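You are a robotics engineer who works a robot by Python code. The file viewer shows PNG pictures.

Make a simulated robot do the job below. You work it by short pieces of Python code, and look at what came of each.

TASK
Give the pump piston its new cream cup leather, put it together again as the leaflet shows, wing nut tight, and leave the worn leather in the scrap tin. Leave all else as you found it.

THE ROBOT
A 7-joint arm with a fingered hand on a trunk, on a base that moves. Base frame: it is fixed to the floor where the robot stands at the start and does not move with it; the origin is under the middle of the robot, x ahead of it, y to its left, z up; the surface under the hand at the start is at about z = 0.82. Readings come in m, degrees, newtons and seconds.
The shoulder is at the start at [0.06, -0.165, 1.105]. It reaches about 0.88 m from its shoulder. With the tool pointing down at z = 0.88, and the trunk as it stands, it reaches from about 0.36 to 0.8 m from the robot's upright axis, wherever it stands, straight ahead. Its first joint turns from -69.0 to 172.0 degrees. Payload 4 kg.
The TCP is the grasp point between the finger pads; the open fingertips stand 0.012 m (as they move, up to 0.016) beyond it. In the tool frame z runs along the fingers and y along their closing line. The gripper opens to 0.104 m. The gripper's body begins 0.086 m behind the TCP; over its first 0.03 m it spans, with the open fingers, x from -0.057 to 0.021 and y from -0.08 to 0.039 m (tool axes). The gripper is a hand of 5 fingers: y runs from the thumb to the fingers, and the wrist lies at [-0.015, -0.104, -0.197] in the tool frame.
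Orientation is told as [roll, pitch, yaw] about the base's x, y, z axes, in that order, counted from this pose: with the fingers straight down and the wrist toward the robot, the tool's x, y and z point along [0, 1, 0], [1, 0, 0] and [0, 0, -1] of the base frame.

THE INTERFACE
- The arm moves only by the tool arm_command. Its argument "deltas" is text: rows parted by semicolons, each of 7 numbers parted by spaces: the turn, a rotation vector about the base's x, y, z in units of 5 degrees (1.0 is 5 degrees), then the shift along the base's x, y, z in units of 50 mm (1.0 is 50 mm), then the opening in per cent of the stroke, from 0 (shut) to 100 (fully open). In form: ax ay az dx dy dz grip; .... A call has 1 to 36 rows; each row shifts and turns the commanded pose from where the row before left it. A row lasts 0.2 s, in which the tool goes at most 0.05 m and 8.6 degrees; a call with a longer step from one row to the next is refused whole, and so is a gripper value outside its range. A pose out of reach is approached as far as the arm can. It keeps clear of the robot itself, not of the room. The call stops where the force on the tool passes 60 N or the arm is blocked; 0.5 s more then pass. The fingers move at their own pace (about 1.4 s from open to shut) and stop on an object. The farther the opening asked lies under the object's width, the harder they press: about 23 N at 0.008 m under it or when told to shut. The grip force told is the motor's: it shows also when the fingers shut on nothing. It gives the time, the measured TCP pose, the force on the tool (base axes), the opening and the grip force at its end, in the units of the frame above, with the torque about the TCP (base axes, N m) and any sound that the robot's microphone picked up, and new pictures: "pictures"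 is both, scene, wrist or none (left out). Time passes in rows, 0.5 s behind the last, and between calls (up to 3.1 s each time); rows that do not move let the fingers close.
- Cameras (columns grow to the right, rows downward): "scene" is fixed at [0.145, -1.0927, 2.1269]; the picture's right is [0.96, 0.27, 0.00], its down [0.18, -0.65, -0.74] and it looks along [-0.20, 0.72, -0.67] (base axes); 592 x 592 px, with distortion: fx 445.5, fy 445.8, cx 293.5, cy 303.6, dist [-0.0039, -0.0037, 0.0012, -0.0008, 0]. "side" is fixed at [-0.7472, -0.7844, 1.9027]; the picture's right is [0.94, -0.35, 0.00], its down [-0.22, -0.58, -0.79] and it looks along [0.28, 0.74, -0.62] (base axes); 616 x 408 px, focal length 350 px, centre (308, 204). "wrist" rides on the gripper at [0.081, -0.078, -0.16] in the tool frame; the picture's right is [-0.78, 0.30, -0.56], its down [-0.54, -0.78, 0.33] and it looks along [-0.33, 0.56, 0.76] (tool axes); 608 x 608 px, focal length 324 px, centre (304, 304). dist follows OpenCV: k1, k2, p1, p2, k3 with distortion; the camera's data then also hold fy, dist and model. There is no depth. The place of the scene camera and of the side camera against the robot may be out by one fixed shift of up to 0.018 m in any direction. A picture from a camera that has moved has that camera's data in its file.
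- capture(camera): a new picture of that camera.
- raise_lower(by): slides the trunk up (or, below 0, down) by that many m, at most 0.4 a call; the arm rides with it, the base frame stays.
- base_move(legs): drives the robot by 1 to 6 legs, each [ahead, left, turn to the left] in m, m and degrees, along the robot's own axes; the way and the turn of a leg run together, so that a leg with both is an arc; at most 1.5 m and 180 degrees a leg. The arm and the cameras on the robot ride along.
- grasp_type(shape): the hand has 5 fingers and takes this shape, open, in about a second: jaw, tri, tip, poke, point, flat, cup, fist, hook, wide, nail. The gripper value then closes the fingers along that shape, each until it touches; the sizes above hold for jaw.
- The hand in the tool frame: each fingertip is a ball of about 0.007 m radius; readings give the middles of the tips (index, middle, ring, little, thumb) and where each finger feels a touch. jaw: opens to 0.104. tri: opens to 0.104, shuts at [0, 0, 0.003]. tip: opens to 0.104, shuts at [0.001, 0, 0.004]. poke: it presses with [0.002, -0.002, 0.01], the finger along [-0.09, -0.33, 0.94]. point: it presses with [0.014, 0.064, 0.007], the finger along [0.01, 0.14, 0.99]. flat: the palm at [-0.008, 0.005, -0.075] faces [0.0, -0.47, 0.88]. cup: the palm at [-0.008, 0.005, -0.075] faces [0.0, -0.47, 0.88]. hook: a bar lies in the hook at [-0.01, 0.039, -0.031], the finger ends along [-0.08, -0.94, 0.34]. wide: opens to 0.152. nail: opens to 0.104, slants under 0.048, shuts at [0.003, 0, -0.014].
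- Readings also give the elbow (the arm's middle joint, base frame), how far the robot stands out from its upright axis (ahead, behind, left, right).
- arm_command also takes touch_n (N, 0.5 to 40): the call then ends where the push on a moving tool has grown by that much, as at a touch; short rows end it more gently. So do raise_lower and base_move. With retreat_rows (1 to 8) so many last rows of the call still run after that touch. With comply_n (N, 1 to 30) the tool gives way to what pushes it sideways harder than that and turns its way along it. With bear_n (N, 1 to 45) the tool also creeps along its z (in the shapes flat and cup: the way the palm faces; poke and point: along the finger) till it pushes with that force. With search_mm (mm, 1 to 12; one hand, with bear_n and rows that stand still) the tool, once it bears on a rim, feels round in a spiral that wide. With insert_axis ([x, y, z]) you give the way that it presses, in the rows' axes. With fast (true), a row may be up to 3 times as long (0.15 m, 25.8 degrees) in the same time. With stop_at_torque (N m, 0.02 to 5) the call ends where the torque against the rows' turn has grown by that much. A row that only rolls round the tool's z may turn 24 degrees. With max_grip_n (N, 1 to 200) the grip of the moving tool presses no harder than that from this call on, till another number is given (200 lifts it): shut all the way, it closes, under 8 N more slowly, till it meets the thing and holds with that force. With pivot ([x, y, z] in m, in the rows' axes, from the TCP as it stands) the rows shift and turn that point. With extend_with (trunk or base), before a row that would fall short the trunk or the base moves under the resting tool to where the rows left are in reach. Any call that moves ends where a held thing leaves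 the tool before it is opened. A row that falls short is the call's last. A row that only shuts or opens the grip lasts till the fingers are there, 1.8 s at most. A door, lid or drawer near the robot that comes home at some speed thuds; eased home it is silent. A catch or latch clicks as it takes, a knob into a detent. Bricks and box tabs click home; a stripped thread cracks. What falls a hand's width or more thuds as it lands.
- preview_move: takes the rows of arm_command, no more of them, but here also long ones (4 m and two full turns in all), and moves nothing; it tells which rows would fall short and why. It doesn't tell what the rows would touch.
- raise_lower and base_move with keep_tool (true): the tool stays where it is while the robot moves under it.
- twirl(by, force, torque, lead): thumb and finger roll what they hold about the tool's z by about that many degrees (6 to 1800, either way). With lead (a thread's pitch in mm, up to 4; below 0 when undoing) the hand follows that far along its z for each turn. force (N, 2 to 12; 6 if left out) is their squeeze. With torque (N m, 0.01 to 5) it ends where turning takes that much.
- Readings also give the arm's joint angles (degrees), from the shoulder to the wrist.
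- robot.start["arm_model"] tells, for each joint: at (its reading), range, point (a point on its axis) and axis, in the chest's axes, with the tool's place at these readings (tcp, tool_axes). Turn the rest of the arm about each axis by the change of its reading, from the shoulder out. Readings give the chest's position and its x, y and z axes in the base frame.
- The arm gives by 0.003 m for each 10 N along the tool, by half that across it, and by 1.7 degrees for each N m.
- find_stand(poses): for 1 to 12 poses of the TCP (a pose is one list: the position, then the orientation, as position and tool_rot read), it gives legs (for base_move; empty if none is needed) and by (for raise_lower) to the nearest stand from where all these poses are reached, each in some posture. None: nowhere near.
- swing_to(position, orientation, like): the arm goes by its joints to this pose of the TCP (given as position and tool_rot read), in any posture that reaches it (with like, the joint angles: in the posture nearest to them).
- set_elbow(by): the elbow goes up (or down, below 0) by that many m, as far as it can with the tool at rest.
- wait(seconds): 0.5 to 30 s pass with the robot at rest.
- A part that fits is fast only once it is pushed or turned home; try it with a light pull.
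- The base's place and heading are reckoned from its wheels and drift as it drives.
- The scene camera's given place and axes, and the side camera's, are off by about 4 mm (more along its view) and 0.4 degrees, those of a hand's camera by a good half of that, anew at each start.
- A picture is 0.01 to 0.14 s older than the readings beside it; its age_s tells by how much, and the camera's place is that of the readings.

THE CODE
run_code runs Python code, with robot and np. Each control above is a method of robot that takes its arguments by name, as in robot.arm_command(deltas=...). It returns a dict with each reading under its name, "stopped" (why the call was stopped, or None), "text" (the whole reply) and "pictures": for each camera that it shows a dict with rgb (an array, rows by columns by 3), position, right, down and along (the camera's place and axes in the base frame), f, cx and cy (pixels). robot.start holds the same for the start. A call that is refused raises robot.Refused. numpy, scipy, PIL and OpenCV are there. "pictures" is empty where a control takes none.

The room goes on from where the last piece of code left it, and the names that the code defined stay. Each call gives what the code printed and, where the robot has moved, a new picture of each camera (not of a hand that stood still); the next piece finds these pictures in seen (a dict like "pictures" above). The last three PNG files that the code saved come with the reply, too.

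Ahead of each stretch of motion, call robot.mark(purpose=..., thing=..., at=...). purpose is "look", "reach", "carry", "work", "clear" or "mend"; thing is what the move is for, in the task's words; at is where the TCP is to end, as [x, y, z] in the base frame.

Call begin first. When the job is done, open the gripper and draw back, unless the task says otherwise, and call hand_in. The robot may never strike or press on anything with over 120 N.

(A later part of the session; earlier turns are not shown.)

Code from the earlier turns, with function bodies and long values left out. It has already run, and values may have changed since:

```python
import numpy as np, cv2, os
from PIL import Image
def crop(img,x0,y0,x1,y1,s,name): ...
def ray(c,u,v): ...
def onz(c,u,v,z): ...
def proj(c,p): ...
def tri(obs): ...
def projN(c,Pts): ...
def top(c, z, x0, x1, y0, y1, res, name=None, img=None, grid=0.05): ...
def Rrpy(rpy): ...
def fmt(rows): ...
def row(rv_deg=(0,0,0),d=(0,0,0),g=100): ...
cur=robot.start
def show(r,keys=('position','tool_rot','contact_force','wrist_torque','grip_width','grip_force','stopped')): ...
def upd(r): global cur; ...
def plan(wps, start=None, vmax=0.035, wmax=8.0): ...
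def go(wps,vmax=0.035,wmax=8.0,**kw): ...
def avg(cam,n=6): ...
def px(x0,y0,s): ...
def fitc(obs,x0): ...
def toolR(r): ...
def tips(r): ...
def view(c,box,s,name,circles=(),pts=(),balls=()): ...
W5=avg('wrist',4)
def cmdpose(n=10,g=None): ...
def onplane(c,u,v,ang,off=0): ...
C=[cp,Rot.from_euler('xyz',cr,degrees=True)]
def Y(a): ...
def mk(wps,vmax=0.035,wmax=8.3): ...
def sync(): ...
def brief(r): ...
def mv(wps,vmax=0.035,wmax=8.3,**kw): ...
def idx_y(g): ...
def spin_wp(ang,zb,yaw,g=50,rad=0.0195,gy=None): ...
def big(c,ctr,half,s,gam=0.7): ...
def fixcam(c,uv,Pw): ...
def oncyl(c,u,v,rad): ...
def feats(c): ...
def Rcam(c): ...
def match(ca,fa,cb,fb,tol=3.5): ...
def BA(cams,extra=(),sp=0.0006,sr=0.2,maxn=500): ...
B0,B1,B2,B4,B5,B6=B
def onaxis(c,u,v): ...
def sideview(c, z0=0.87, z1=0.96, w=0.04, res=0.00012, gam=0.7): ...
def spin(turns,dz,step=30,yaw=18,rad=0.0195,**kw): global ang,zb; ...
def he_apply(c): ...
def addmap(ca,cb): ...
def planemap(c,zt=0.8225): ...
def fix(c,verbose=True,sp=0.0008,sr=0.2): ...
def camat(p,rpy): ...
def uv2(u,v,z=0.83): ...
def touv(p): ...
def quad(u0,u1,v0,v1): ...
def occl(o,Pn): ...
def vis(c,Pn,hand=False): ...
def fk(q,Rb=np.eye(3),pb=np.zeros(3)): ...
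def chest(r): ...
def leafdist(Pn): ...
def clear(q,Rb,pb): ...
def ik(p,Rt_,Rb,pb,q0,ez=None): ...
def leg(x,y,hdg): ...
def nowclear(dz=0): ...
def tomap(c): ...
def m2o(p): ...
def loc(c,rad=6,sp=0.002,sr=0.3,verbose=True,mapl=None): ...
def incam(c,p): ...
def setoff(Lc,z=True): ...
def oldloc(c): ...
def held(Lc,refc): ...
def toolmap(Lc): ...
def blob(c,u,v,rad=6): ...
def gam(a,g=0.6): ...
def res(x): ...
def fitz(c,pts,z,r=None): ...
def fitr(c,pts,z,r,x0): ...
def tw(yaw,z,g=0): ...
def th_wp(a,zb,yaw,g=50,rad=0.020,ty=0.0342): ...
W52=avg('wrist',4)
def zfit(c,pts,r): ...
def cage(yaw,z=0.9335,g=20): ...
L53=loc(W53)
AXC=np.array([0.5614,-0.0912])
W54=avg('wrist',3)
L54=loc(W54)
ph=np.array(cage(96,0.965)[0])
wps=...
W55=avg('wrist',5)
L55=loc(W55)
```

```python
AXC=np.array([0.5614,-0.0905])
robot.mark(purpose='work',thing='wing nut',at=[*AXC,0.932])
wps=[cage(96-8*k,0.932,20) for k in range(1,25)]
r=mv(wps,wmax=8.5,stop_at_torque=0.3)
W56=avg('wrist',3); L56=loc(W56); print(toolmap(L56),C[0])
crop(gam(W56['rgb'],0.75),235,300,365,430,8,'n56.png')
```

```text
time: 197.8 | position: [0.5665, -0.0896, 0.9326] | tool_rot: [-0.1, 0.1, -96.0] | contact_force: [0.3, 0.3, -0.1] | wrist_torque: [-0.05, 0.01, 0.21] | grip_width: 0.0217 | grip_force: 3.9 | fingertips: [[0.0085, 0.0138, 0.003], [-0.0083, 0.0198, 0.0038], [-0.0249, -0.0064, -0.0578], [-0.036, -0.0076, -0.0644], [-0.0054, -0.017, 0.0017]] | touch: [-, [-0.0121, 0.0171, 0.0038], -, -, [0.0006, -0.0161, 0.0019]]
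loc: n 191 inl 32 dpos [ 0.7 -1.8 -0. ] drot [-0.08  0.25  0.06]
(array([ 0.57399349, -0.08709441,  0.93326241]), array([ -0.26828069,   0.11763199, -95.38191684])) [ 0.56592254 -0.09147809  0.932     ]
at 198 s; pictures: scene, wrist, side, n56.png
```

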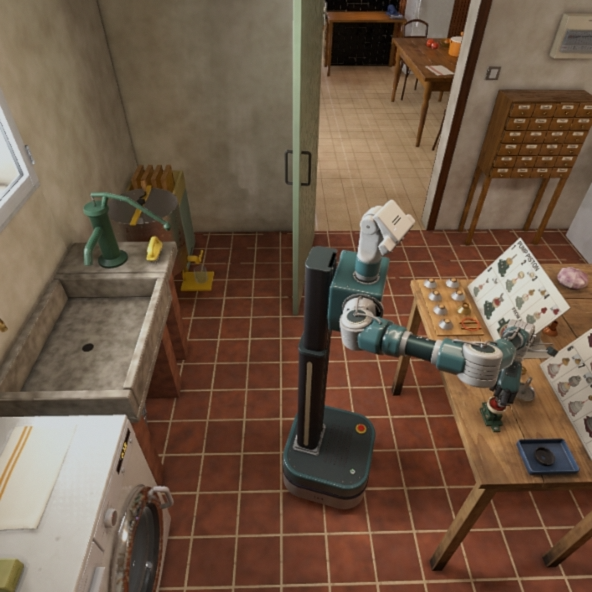

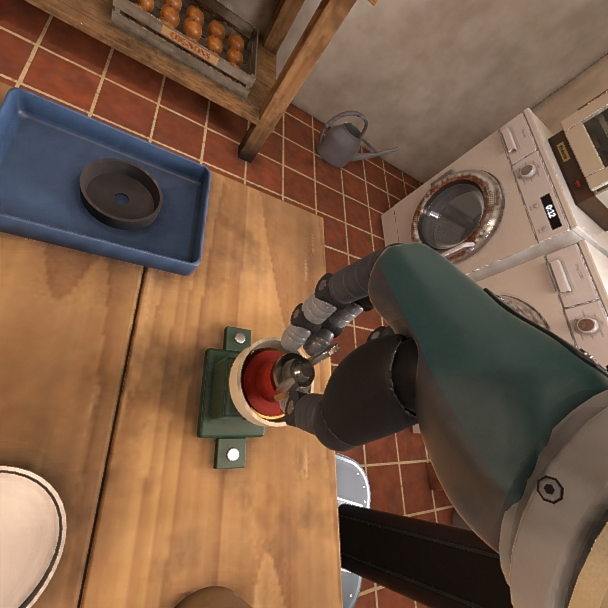

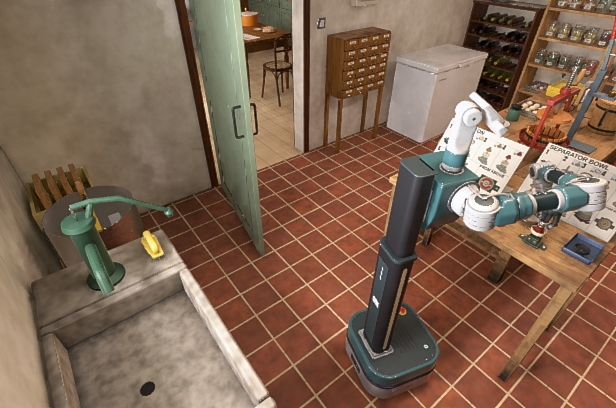

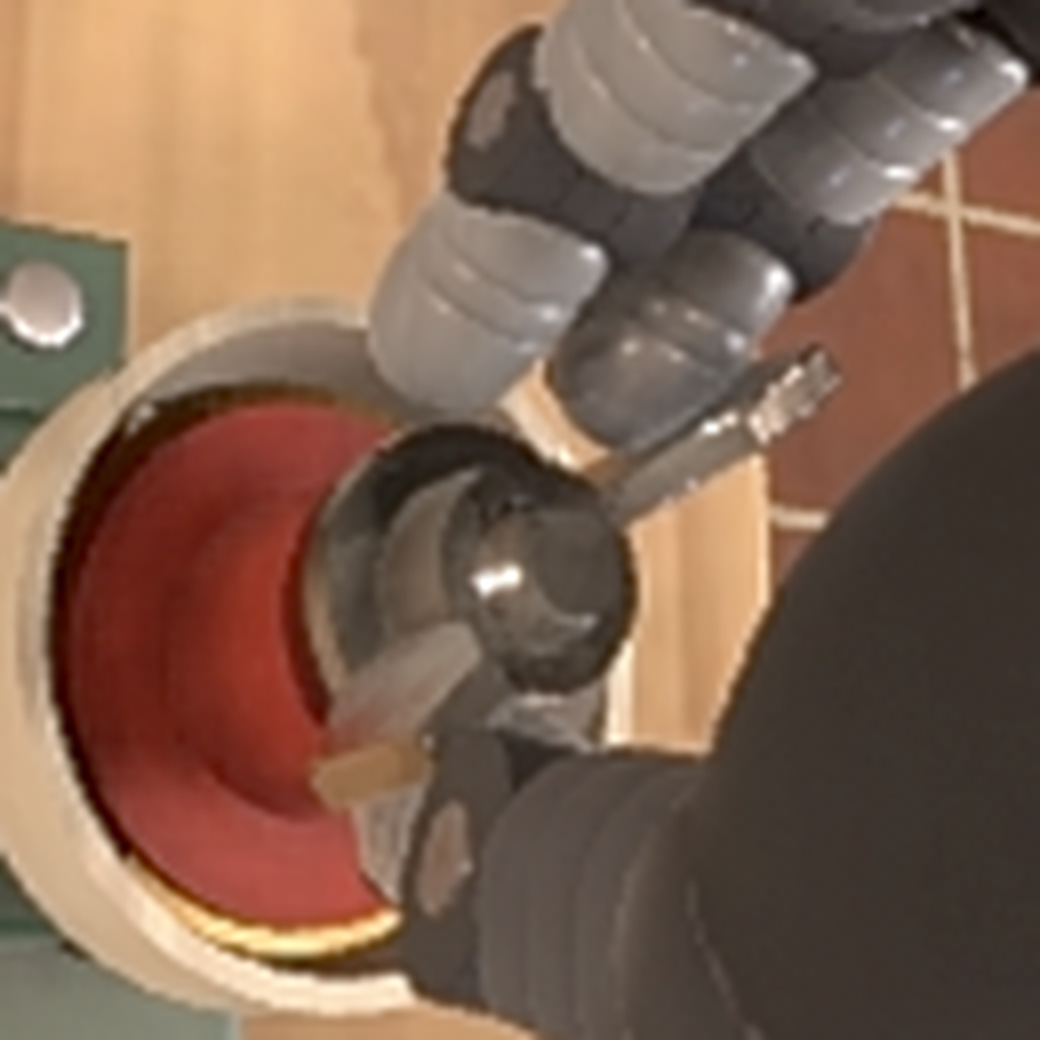

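```python
import inspect
W57=avg('wrist',6); L57=loc(W57)
print(toolmap(L57))
crop(gam(W57['rgb'],0.7),200,260,420,480,4,'w57.png')
print(oncyl(L56,*px(235,300,8)(420,765),0.0238))
Image.fromarray(W57['rgb']).save('w57full.png')
```

```text
loc: n 196 inl 37 dpos [ 0.4 -1.8 -0.1] drot [-0.04  0.13  0.05]
(array([ 0.57368593, -0.08707749,  0.93322607]), array([ -0.15866894,   0.17445688, -95.39164339]))
[(60.8, 0.9422), (-180.0, 0.876)]
at 198 s; pictures: w57.png, w57full.png
```

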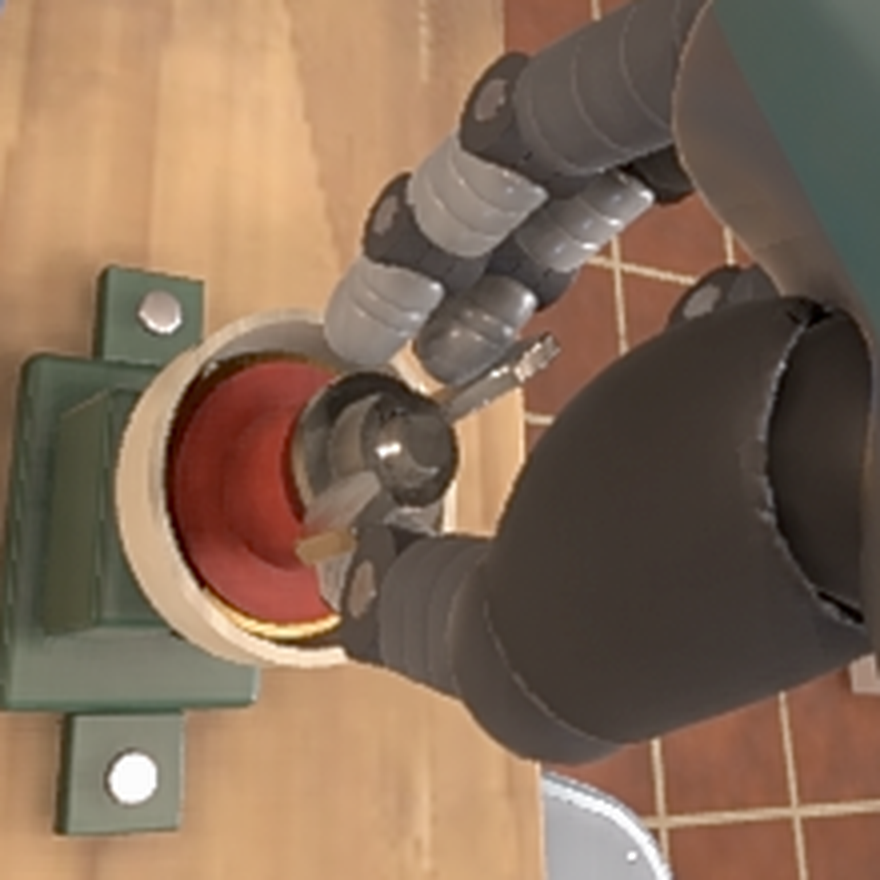

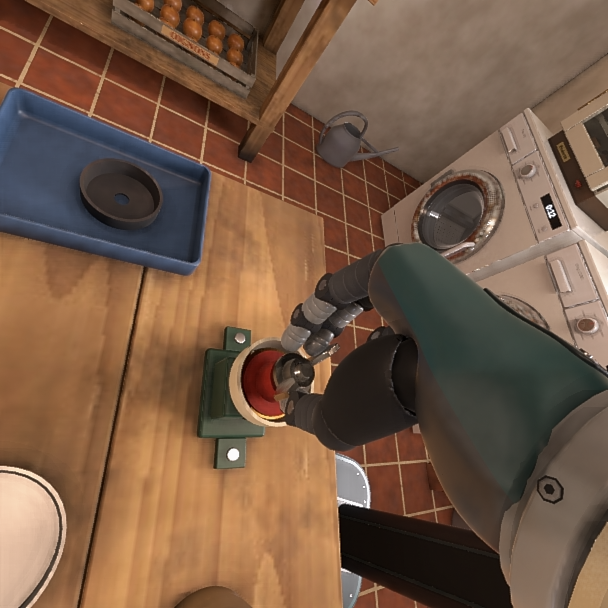

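```python
P=px(200,260,4)
print(oncyl(L57,*P(325,550),0.0238),oncyl(L57,*P(545,352),0.0238))
wps=[cage(y,z=0.932) for y in (-100,-104,-108,-112)]
rows,p,R=mk(wps)
print(robot.preview_move(deltas=fmt(rows))['text'])
robot.mark(purpose='work',thing='wing nut',at=[float(x) for x in p])
r=mv(wps,stop_at_torque=0.3)
print(r['joint angles'] if 'joint angles' in r else r.keys())
W58=avg('wrist',6); L58=loc(W58)
crop(gam(W58['rgb'],0.7),200,260,420,480,4,'w58.png')
```

```text
[(62.1, 0.9356), (178.4, 0.8672)] [(25.6, 0.9921), (-126.6, 0.9408)]
every row is in reach
fingertips at the last pose, as now bent (base frame): [[0.569, -0.108, 0.929], [0.551, -0.107, 0.928], [0.545, -0.076, 0.99], [0.536, -0.071, 0.996], [0.568, -0.073, 0.93]]
time: 199.1 | position: [0.5673, -0.0919, 0.933] | tool_rot: [0.2, 0.2, -111.7] | contact_force: [3.5, 0.1, 1.0] | wrist_torque: [-0.01, -0.03, 0.34] | grip_width: 0.0199 | grip_force: 1.1 | fingertips: [[0.0091, 0.0162, 0.0045], [-0.0074, 0.0195, 0.0056], [-0.0255, -0.0072, -0.0571], [-0.0365, -0.0079, -0.0632], [-0.0073, -0.0215, 0.0025]] | touch: [-, [-0.0119, 0.0185, 0.0049], -, -, [-0.0014, -0.019, 0.0014]]
[103.5, 15.1, -119.4, 79.2, 101.2, -104.0, 168.4]
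loc: n 344 inl 44 dpos [ 0.3 -2.   0.4] drot [0.   0.64 0.11]
at 199 s; pictures: scene, wrist, side, w58.png
```

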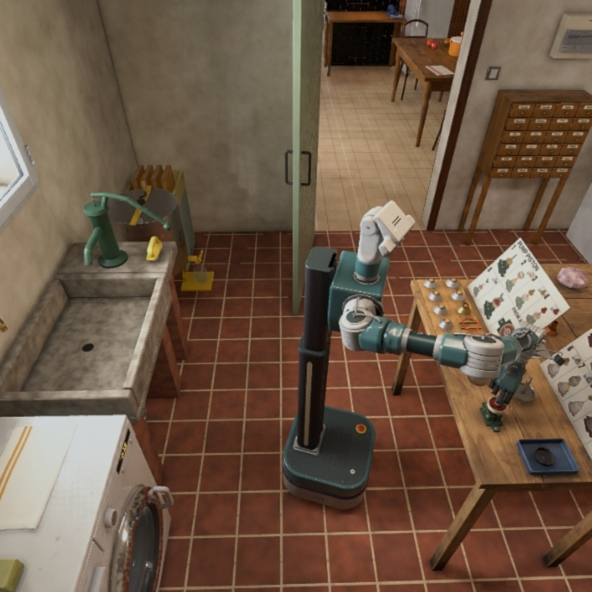

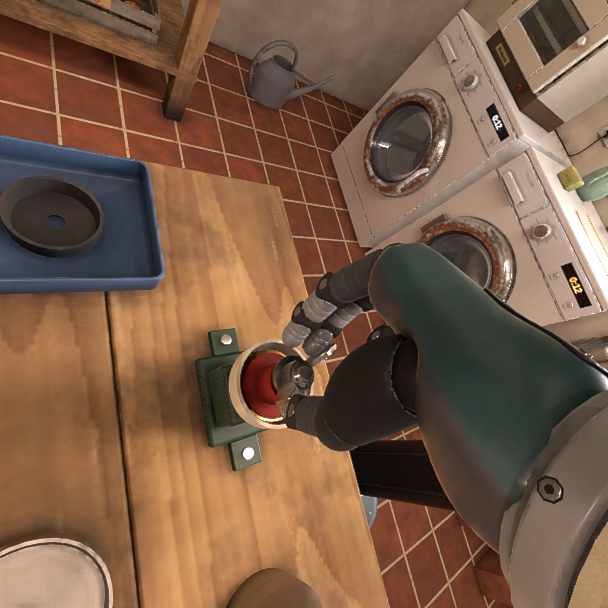

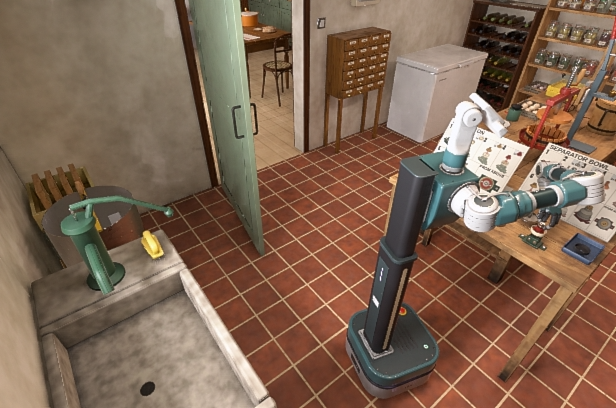

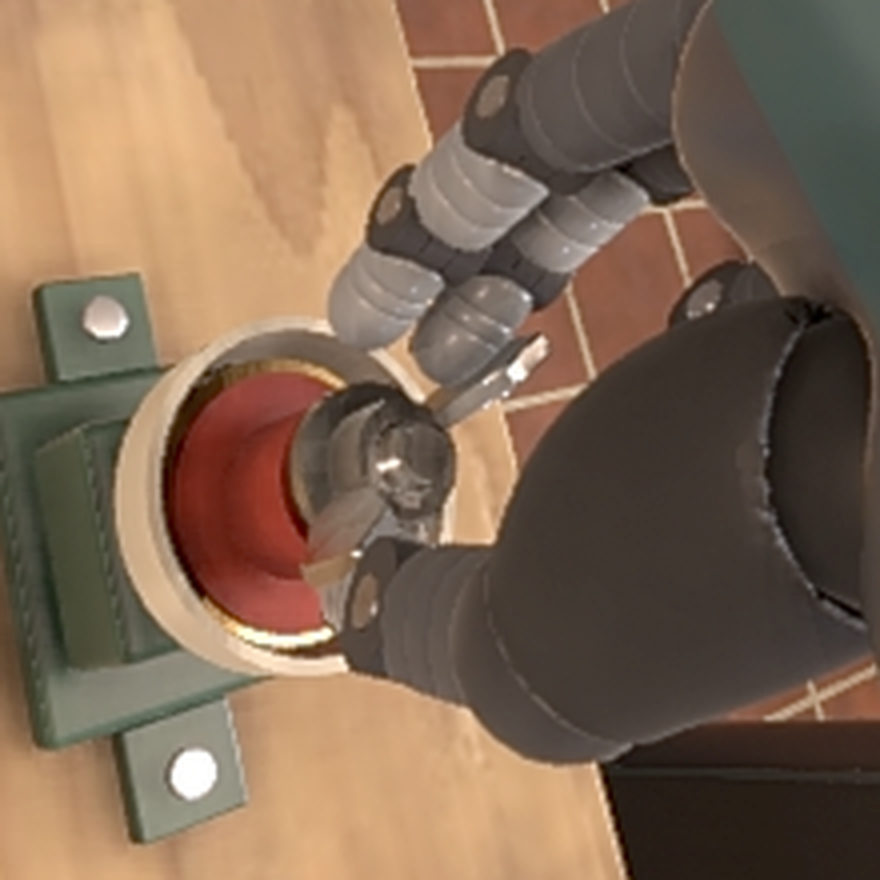

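```python
print(oncyl(L58,*P(328,570),0.0238),oncyl(L58,*P(537,352),0.0238))
print(cur['text'])
for yy in (-120,-128,-136,-144):
    wps=[cage(y,z=0.932) for y in np.arange(-116,yy-1,-4)]
    rows,p,R=mk(wps)
    print(yy,robot.preview_move(deltas=fmt(rows))['text'].split('\n')[0:3])
```

```text
[(48.7, 0.9343), (157.1, 0.8698)] [(4.2, 0.99), (-136.4, 0.9402)]
time: 199.1
position: [0.5673, -0.0919, 0.933]
tool_rot: [0.2, 0.2, -111.7]
contact_force: [3.5, 0.1, 1.0]
wrist_torque: [-0.01, -0.03, 0.34]
grip_width: 0.0199
grip_force: 1.1
shape: tri
fingertips: [[0.0091, 0.0162, 0.0045], [-0.0074, 0.0195, 0.0056], [-0.0255, -0.0072, -0.0571], [-0.0365, -0.0079, -0.0632], [-0.0073, -0.0215, 0.0025]]
touch: [-, [-0.0119, 0.0185, 0.0049], -, -, [-0.0014, -0.019, 0.0014]]
joint angles: [103.5, 15.1, -119.4, 79.2, 101.2, -104.0, 168.4]
elbow: [0.4064, -0.2238, 1.2436]
joints allow a turn about the tool's z of: [20.0, -150.0]
trunk travel left (down, up): [-0.675, 0.235]
robot x, y, heading: [0.0227, 0.0165, -0.9]
stands out: [0.626, 0.24, 0.24, 0.317]
chest position: [0.0263, 0.0147, 1.179]
chest axes: [[0.9999, -0.0168, -0.0037], [0.0169, 0.9999, 0.0017], [0.0037, -0.0017, 1.0]]
-120 ['every row is in reach', 'fingertips at the last pose, as now bent (base frame): [[0.565, -0.112, 0.928], [0.549, -0.106, 0.927], [0.547, -0.074, 0.989], [0.538, -0.067, 0.995], [0.57, -0.071, 0.929]]']
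-128 ['every row is in reach', 'fingertips at the last pose, as now bent (base frame): [[0.562, -0.112, 0.928], [0.546, -0.104, 0.927], [0.55, -0.072, 0.989], [0.541, -0.064, 0.995], [0.573, -0.072, 0.929]]']
-136 ['every row is in reach', 'fingertips at the last pose, as now bent (base frame): [[0.559, -0.112, 0.928], [0.545, -0.101, 0.927], [0.552, -0.07, 0.989], [0.545, -0.061, 0.995], [0.575, -0.074, 0.929]]']
-144 ['would fall short: row 7, 8 (row 7: joint 3, 7 at its end (1 is at the shoulder); short by 0.002 m and 4.0 degrees; another posture of the arm reaches the last pose; with extend_with the robot looks for a place from which the rows are in reach)', 'fingertips at the last pose, as now bent (base frame): [[0.556, -0.111, 0.928], [0.543, -0.099, 0.927], [0.555, -0.069, 0.989], [0.549, -0.059, 0.995], [0.577, -0.076, 0.929]]']
at 199 s; pictures: scene, wrist, side
```

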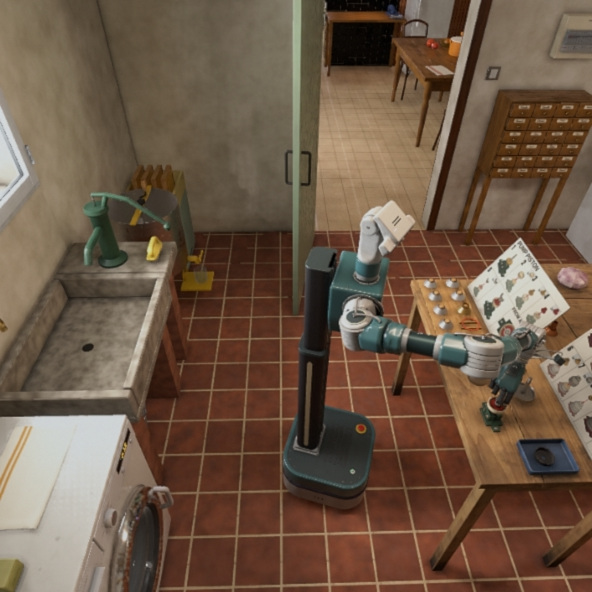

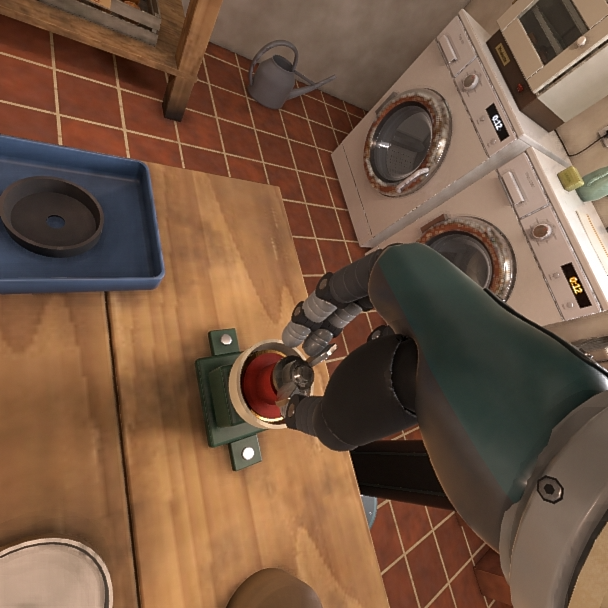

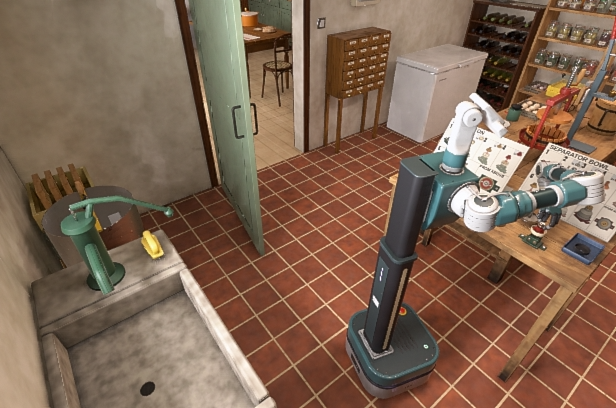

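```python
wps=[cage(y,z=0.932,g=20) for y in (-115,-118,-121,-124,-127,-130)]
rows,p,R=mk(wps)
robot.mark(purpose='work',thing='wing nut',at=[float(x) for x in p])
r=mv(wps,stop_at_torque=0.2)
print(r['joint angles'], r.get('sound'))
W59=avg('wrist',6); L59=loc(W59)
crop(gam(W59['rgb'],0.7),200,260,420,480,4,'w59.png')
```

```text
time: 200.8 | position: [0.5673, -0.0945, 0.9327] | tool_rot: [-0.1, -0.2, -129.3] | contact_force: [3.9, -1.3, 2.2] | wrist_torque: [-0.02, -0.07, 0.51] | grip_width: 0.0208 | grip_force: 0.4 | fingertips: [[0.0091, 0.0162, 0.0045], [-0.0072, 0.0206, 0.0039], [-0.025, -0.0064, -0.0574], [-0.0359, -0.0078, -0.0625], [-0.0097, -0.0218, 0.0027]] | touch: [-, [-0.0115, 0.0188, 0.0041], -, -, [-0.0048, -0.0217, -0.0011]]
[112.0, 5.7, -140.2, 71.5, 127.0, -94.4, 172.5] None
loc: n 428 inl 56 dpos [-2.4 -2.7  1.3] drot [ 0.31 -0.28 -0.07]
at 201 s; pictures: scene, wrist, side, w59.png
```

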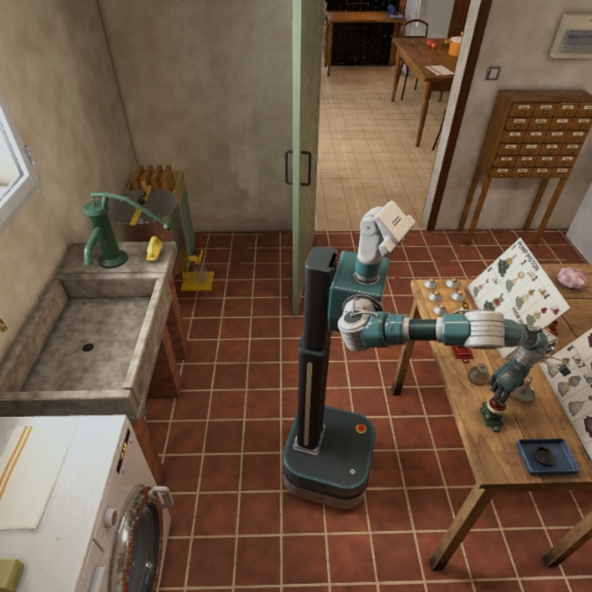

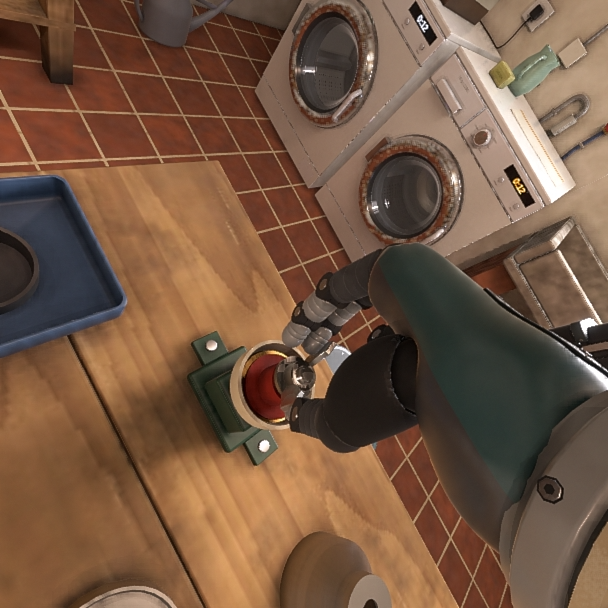

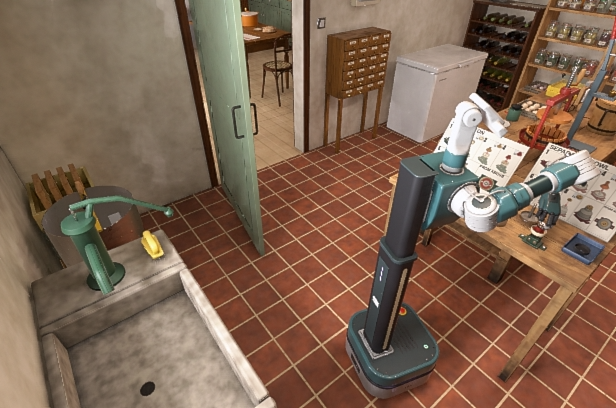

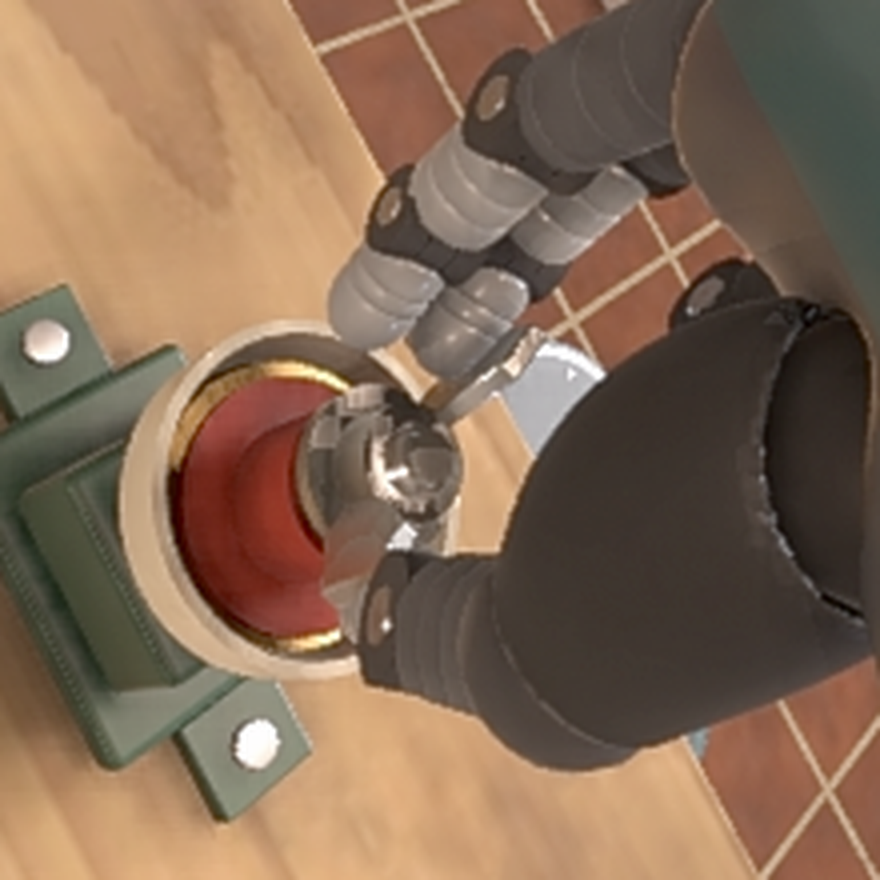

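```python
print(oncyl(L59,*P(342,585),0.0238),oncyl(L59,*P(527,348),0.0238))
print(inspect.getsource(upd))
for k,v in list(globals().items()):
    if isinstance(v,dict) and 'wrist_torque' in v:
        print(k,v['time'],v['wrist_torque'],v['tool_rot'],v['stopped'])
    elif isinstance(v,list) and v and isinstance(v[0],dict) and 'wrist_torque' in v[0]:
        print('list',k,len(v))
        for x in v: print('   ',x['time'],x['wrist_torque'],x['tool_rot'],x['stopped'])
import os,glob
print(sorted(glob.glob('*.png'),key=os.path.getmtime)[:60])
```

```text
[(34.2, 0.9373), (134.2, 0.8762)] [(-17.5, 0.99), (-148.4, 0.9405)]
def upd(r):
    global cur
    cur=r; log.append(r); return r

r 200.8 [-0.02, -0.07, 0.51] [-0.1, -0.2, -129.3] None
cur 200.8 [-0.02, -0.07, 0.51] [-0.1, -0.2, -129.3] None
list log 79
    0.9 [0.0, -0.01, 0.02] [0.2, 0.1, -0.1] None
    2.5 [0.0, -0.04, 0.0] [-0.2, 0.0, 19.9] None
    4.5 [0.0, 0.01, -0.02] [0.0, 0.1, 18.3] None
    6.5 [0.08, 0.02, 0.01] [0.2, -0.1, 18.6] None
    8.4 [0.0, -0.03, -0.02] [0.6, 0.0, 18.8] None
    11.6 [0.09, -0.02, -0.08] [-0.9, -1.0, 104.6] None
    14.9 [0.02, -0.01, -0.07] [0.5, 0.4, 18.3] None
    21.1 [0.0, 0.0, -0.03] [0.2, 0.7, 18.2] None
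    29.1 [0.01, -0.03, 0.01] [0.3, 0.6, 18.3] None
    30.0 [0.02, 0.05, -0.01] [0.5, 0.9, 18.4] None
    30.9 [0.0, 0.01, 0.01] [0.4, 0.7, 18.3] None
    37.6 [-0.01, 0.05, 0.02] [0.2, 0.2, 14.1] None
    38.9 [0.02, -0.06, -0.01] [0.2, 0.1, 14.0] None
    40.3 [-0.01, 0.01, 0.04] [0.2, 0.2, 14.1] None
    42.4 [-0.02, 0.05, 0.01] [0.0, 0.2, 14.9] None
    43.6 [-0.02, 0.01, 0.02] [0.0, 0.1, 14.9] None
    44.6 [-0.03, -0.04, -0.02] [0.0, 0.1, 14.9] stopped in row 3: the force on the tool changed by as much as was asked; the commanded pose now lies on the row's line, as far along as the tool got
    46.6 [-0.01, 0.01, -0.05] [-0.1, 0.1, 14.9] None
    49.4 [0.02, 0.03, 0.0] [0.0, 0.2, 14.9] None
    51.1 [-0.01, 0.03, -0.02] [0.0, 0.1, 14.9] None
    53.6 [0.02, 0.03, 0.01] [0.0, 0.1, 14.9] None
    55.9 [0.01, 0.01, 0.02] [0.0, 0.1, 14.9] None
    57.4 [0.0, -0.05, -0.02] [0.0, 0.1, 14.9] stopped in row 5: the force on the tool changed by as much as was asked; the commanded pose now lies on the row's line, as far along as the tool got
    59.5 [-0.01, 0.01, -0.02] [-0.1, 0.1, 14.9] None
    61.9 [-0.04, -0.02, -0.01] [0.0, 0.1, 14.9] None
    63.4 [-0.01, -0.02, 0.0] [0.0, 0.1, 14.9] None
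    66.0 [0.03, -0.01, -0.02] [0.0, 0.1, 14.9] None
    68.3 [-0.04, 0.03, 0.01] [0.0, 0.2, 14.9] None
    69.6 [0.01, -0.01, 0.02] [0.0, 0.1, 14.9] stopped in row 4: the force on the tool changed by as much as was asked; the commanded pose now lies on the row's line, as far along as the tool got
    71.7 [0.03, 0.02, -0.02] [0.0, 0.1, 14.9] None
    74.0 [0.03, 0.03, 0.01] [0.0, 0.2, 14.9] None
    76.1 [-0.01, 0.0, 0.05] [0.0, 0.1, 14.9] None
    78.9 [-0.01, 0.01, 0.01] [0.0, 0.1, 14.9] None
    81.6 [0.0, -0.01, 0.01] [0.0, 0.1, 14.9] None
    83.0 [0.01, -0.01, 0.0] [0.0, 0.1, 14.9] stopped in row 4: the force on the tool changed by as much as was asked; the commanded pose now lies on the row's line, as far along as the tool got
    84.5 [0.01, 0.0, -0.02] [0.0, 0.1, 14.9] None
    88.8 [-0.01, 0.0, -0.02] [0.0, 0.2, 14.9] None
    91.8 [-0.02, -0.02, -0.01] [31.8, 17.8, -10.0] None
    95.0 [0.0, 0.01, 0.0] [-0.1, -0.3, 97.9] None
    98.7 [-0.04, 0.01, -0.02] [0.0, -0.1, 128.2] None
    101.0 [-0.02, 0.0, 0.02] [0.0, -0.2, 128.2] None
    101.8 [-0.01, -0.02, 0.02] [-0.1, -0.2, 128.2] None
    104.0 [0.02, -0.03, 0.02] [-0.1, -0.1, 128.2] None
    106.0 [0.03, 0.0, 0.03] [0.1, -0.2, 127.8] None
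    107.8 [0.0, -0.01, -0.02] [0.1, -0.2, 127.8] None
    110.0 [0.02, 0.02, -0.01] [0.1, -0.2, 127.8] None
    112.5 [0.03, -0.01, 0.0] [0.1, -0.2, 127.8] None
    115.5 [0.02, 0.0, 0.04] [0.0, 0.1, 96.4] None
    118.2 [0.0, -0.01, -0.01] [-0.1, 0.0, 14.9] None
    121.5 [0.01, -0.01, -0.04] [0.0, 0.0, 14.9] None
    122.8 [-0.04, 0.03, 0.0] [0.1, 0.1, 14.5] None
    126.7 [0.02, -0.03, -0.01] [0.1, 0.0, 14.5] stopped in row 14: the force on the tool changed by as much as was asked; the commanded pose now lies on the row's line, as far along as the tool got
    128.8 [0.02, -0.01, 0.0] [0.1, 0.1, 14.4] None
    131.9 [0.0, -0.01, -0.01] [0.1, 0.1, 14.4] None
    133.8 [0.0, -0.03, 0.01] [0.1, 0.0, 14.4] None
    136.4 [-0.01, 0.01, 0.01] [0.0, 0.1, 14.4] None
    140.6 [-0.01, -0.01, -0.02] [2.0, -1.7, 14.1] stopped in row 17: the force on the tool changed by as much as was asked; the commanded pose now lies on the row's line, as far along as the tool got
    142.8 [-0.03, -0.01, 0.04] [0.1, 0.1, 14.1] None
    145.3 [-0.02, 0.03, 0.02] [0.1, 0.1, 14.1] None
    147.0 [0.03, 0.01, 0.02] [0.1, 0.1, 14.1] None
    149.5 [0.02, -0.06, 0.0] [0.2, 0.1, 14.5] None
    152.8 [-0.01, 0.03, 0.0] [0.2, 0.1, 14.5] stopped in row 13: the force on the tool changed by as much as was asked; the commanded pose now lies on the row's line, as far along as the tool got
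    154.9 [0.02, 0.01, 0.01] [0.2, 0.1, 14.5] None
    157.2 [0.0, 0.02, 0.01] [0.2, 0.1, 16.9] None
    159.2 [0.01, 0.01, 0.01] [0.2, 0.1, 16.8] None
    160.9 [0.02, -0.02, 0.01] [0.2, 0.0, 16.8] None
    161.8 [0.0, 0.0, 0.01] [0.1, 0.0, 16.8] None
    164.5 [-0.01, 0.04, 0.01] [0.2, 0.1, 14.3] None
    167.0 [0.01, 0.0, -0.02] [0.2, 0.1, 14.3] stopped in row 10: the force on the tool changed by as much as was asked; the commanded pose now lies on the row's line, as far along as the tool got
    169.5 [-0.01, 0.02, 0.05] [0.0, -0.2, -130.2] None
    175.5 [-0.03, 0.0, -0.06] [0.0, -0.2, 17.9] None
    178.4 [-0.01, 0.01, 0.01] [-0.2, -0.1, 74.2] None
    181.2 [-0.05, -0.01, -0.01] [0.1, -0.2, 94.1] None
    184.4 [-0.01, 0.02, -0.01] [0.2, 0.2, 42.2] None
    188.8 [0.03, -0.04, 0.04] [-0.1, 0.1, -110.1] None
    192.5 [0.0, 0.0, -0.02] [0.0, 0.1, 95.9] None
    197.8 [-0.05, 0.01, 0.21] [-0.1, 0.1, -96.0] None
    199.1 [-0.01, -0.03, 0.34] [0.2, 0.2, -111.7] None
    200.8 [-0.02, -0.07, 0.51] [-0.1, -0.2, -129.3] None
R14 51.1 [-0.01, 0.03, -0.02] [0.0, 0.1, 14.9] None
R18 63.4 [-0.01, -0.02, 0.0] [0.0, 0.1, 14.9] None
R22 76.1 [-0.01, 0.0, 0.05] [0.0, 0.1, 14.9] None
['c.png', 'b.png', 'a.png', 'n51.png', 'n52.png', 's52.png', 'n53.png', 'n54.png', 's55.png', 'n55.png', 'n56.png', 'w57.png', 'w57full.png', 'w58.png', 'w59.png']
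at 201 s; pictures: none, as the robot has not moved
```

```python
for yy in (-138,-140,-142,-145):
    wps=[cage(y,z=0.932,g=15) for y in np.linspace(-130,yy,5)[1:]]
    rows,p,R=mk(wps)
    print(yy,robot.preview_move(deltas=fmt(rows))['text'].split('\n')[0:1])
am=robot.start['arm_model']
print([ (j['range']) for j in (am['joints'] if isinstance(am,dict) and 'joints' in am else am)] if True else '')
print(cur['text'])
```

```text
-138 ['every row is in reach']
-140 ['every row is in reach']
-142 ['would fall short: row 3 (row 3: joint 3, 7 at its end (1 is at the shoulder); short by 0.001 m and 3.0 degrees; another posture of the arm reaches the last pose; with extend_with the robot looks for a place from which the rows are in reach)']
-145 ['would fall short: row 3, 4 (row 3: joint 3, 7 at its end (1 is at the shoulder); short by 0.001 m and 3.0 degrees; another posture of the arm reaches the last pose; with extend_with the robot looks for a place from which the rows are in reach)']
Traceback (most recent call last):
  File "code96", line 6, in <module>
    print([ (j['range']) for j in (am['joints'] if isinstance(am,dict) and 'joints' in am else am)] if True else '')
             ~^^^^^^^^^
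TypeError: string indices must be integers, not 'str'
at 201 s; pictures: scene, wrist, side
```

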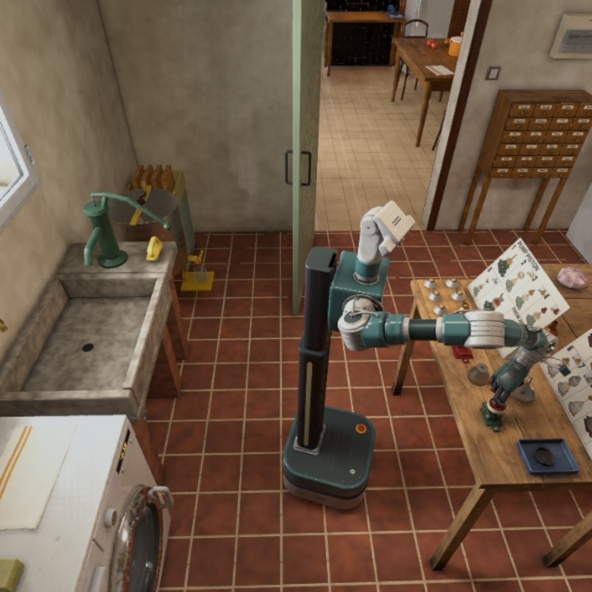

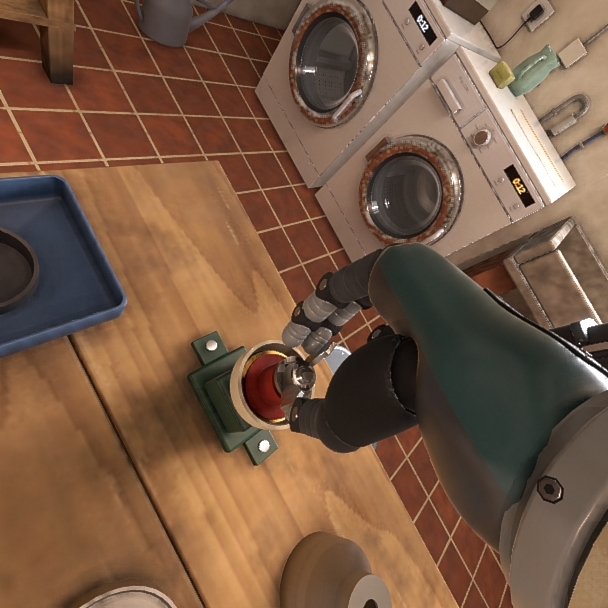

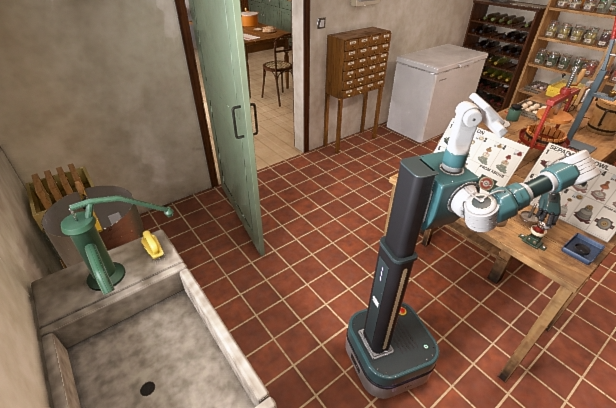

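```python
wps=[cage(y,z=0.932,g=15) for y in (-132,-134,-136,-137.5,-139)]
rows,p,R=mk(wps)
robot.mark(purpose='work',thing='wing nut',at=[float(x) for x in p])
r=mv(wps,stop_at_torque=0.2)
print(r['joint angles'], r.get('sound'))
W60=avg('wrist',6); L60=loc(W60)
crop(gam(W60['rgb'],0.7),200,260,420,480,4,'w60.png')
```

```text
time: 202.3 | position: [0.5679, -0.0931, 0.9337] | tool_rot: [-1.0, -0.2, -136.1] | contact_force: [0.7, -1.6, 0.3] | wrist_torque: [-0.09, -0.03, 0.52] | grip_width: 0.0176 | grip_force: 5.4 | fingertips: [[0.0083, 0.011, 0.0032], [-0.0066, 0.0209, 0.0046], [-0.0251, -0.0048, -0.0648], [-0.0373, -0.0058, -0.07], [-0.0108, -0.0142, 0.0011]] | touch: [-, [-0.01, 0.0194, 0.0064], -, -, [-0.0056, -0.0178, -0.0069]]
[112.7, 3.0, -146.0, 67.5, 135.9, -93.6, 172.5] None
loc: n 332 inl 54 dpos [-1.  -1.2 -0.3] drot [0.19 0.01 0.11]
at 202 s; pictures: scene, wrist, side, w60.png
```

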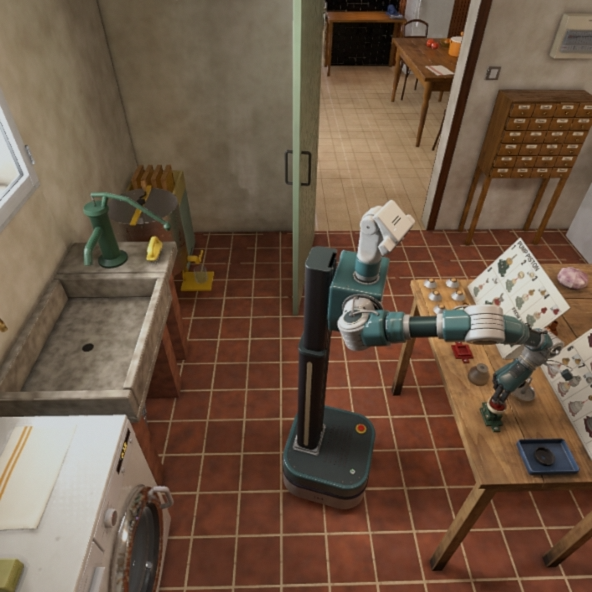

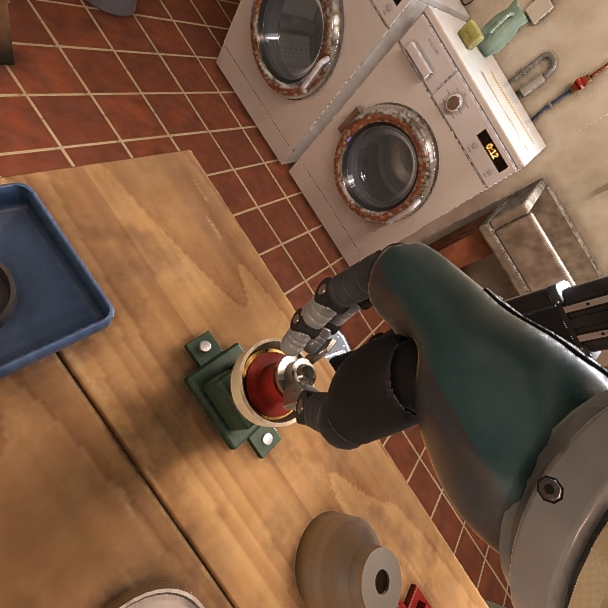

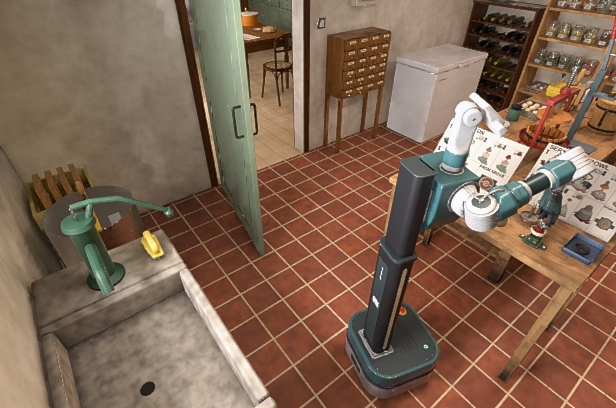

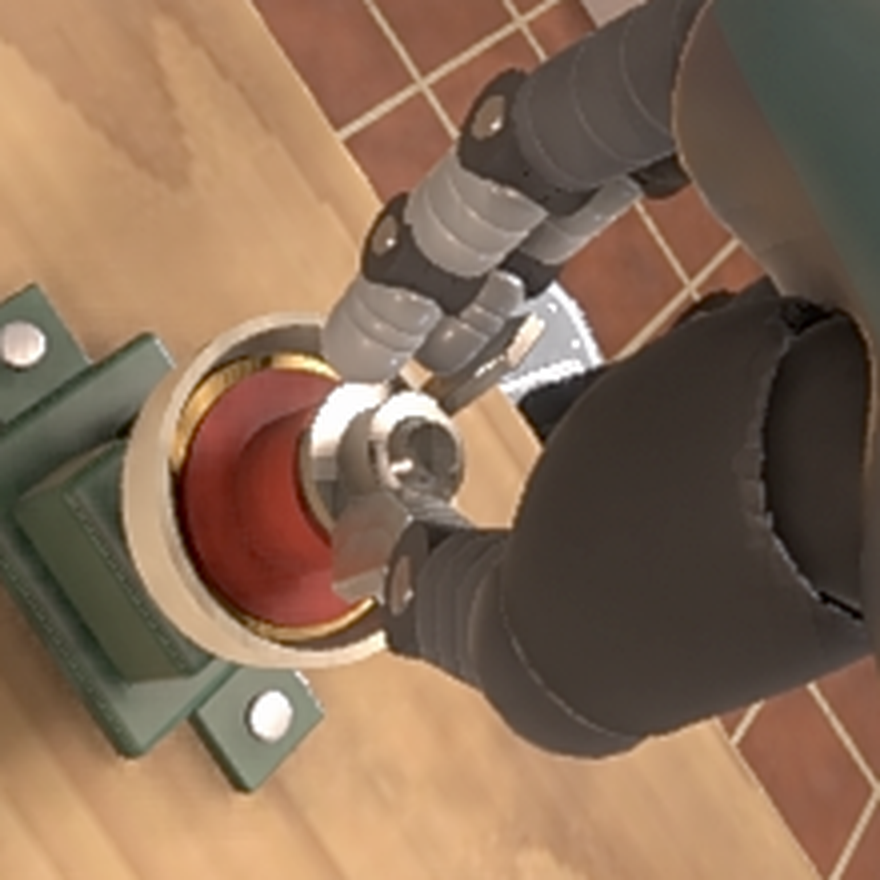

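```python
print(oncyl(L60,*P(358,580),0.0238),oncyl(L60,*P(525,342),0.0238))
names=[k for k,v in globals().items() if isinstance(v,dict) and 'rgb' in v and v['rgb'].shape[:2]==(608,608) and k.startswith('W')]
print(names)
th=[]
for k in names:
    t=cv2.resize(globals()[k]['rgb'],(152,152),interpolation=cv2.INTER_AREA).copy(); cv2.putText(t,k,(2,14),0,0.5,(0,255,255),1); th.append(t)
while len(th)%8: th.append(np.zeros((152,152,3),np.uint8))
Image.fromarray(np.vstack([np.hstack(th[i:i+8]) for i in range(0,len(th),8)])).save('thumbs60.png')
```

```text
[(31.7, 0.9369), (122.7, 0.8839)] [(-24.4, 0.9869), (-155.2, 0.9391)]
['W0', 'W1', 'W2', 'W3', 'W4', 'W5', 'W6', 'W7', 'W8', 'W9', 'W10', 'W11', 'W12', 'W13', 'W14', 'W15', 'W16', 'W17', 'W18', 'W19', 'W20', 'W21', 'W22', 'W23', 'W24', 'W25', 'W26', 'W27', 'W28', 'W29', 'W30', 'W31', 'W32', 'W33', 'W34', 'W35', 'W36', 'W37', 'W38', 'W39', 'W40', 'W41', 'W42', 'W43', 'W44', 'W45', 'W46', 'W47', 'W48', 'W49', 'W50', 'W51', 'W52', 'W53', 'W54', 'W55', 'W56', 'W57', 'W58', 'W59', 'W60']
at 202 s; pictures: thumbs60.png
```

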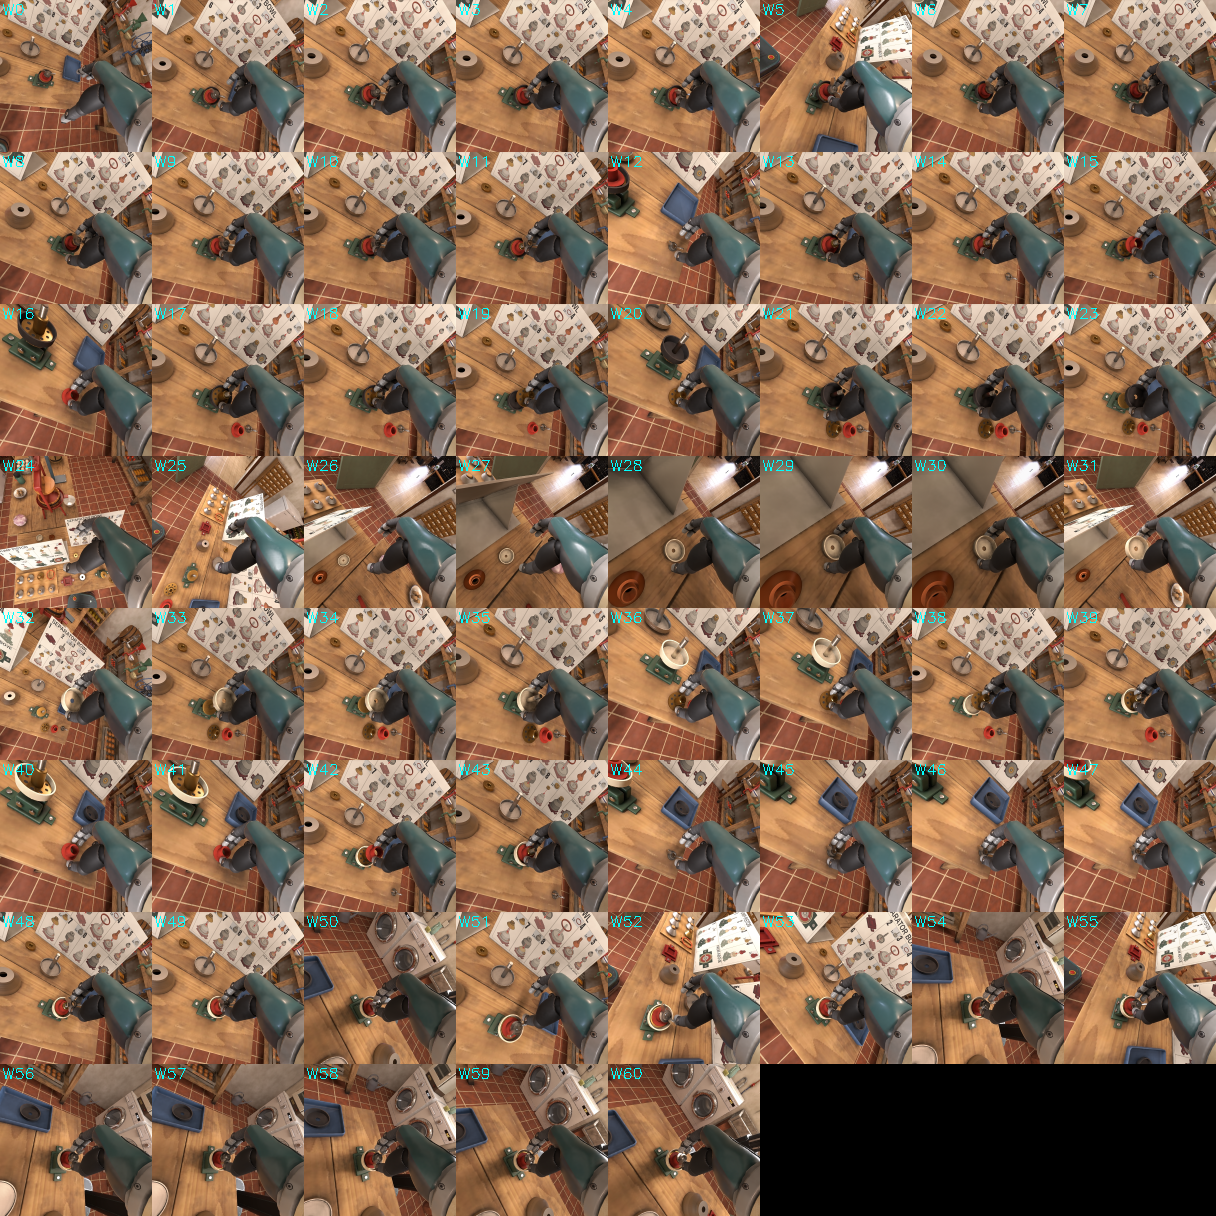

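```python
crop(W55['rgb'],340,30,608,290,4,'leaf55.png')
crop(W52['rgb'],340,30,608,290,4,'leaf52.png')
```

```text
at 202 s; pictures: leaf55.png, leaf52.png
```

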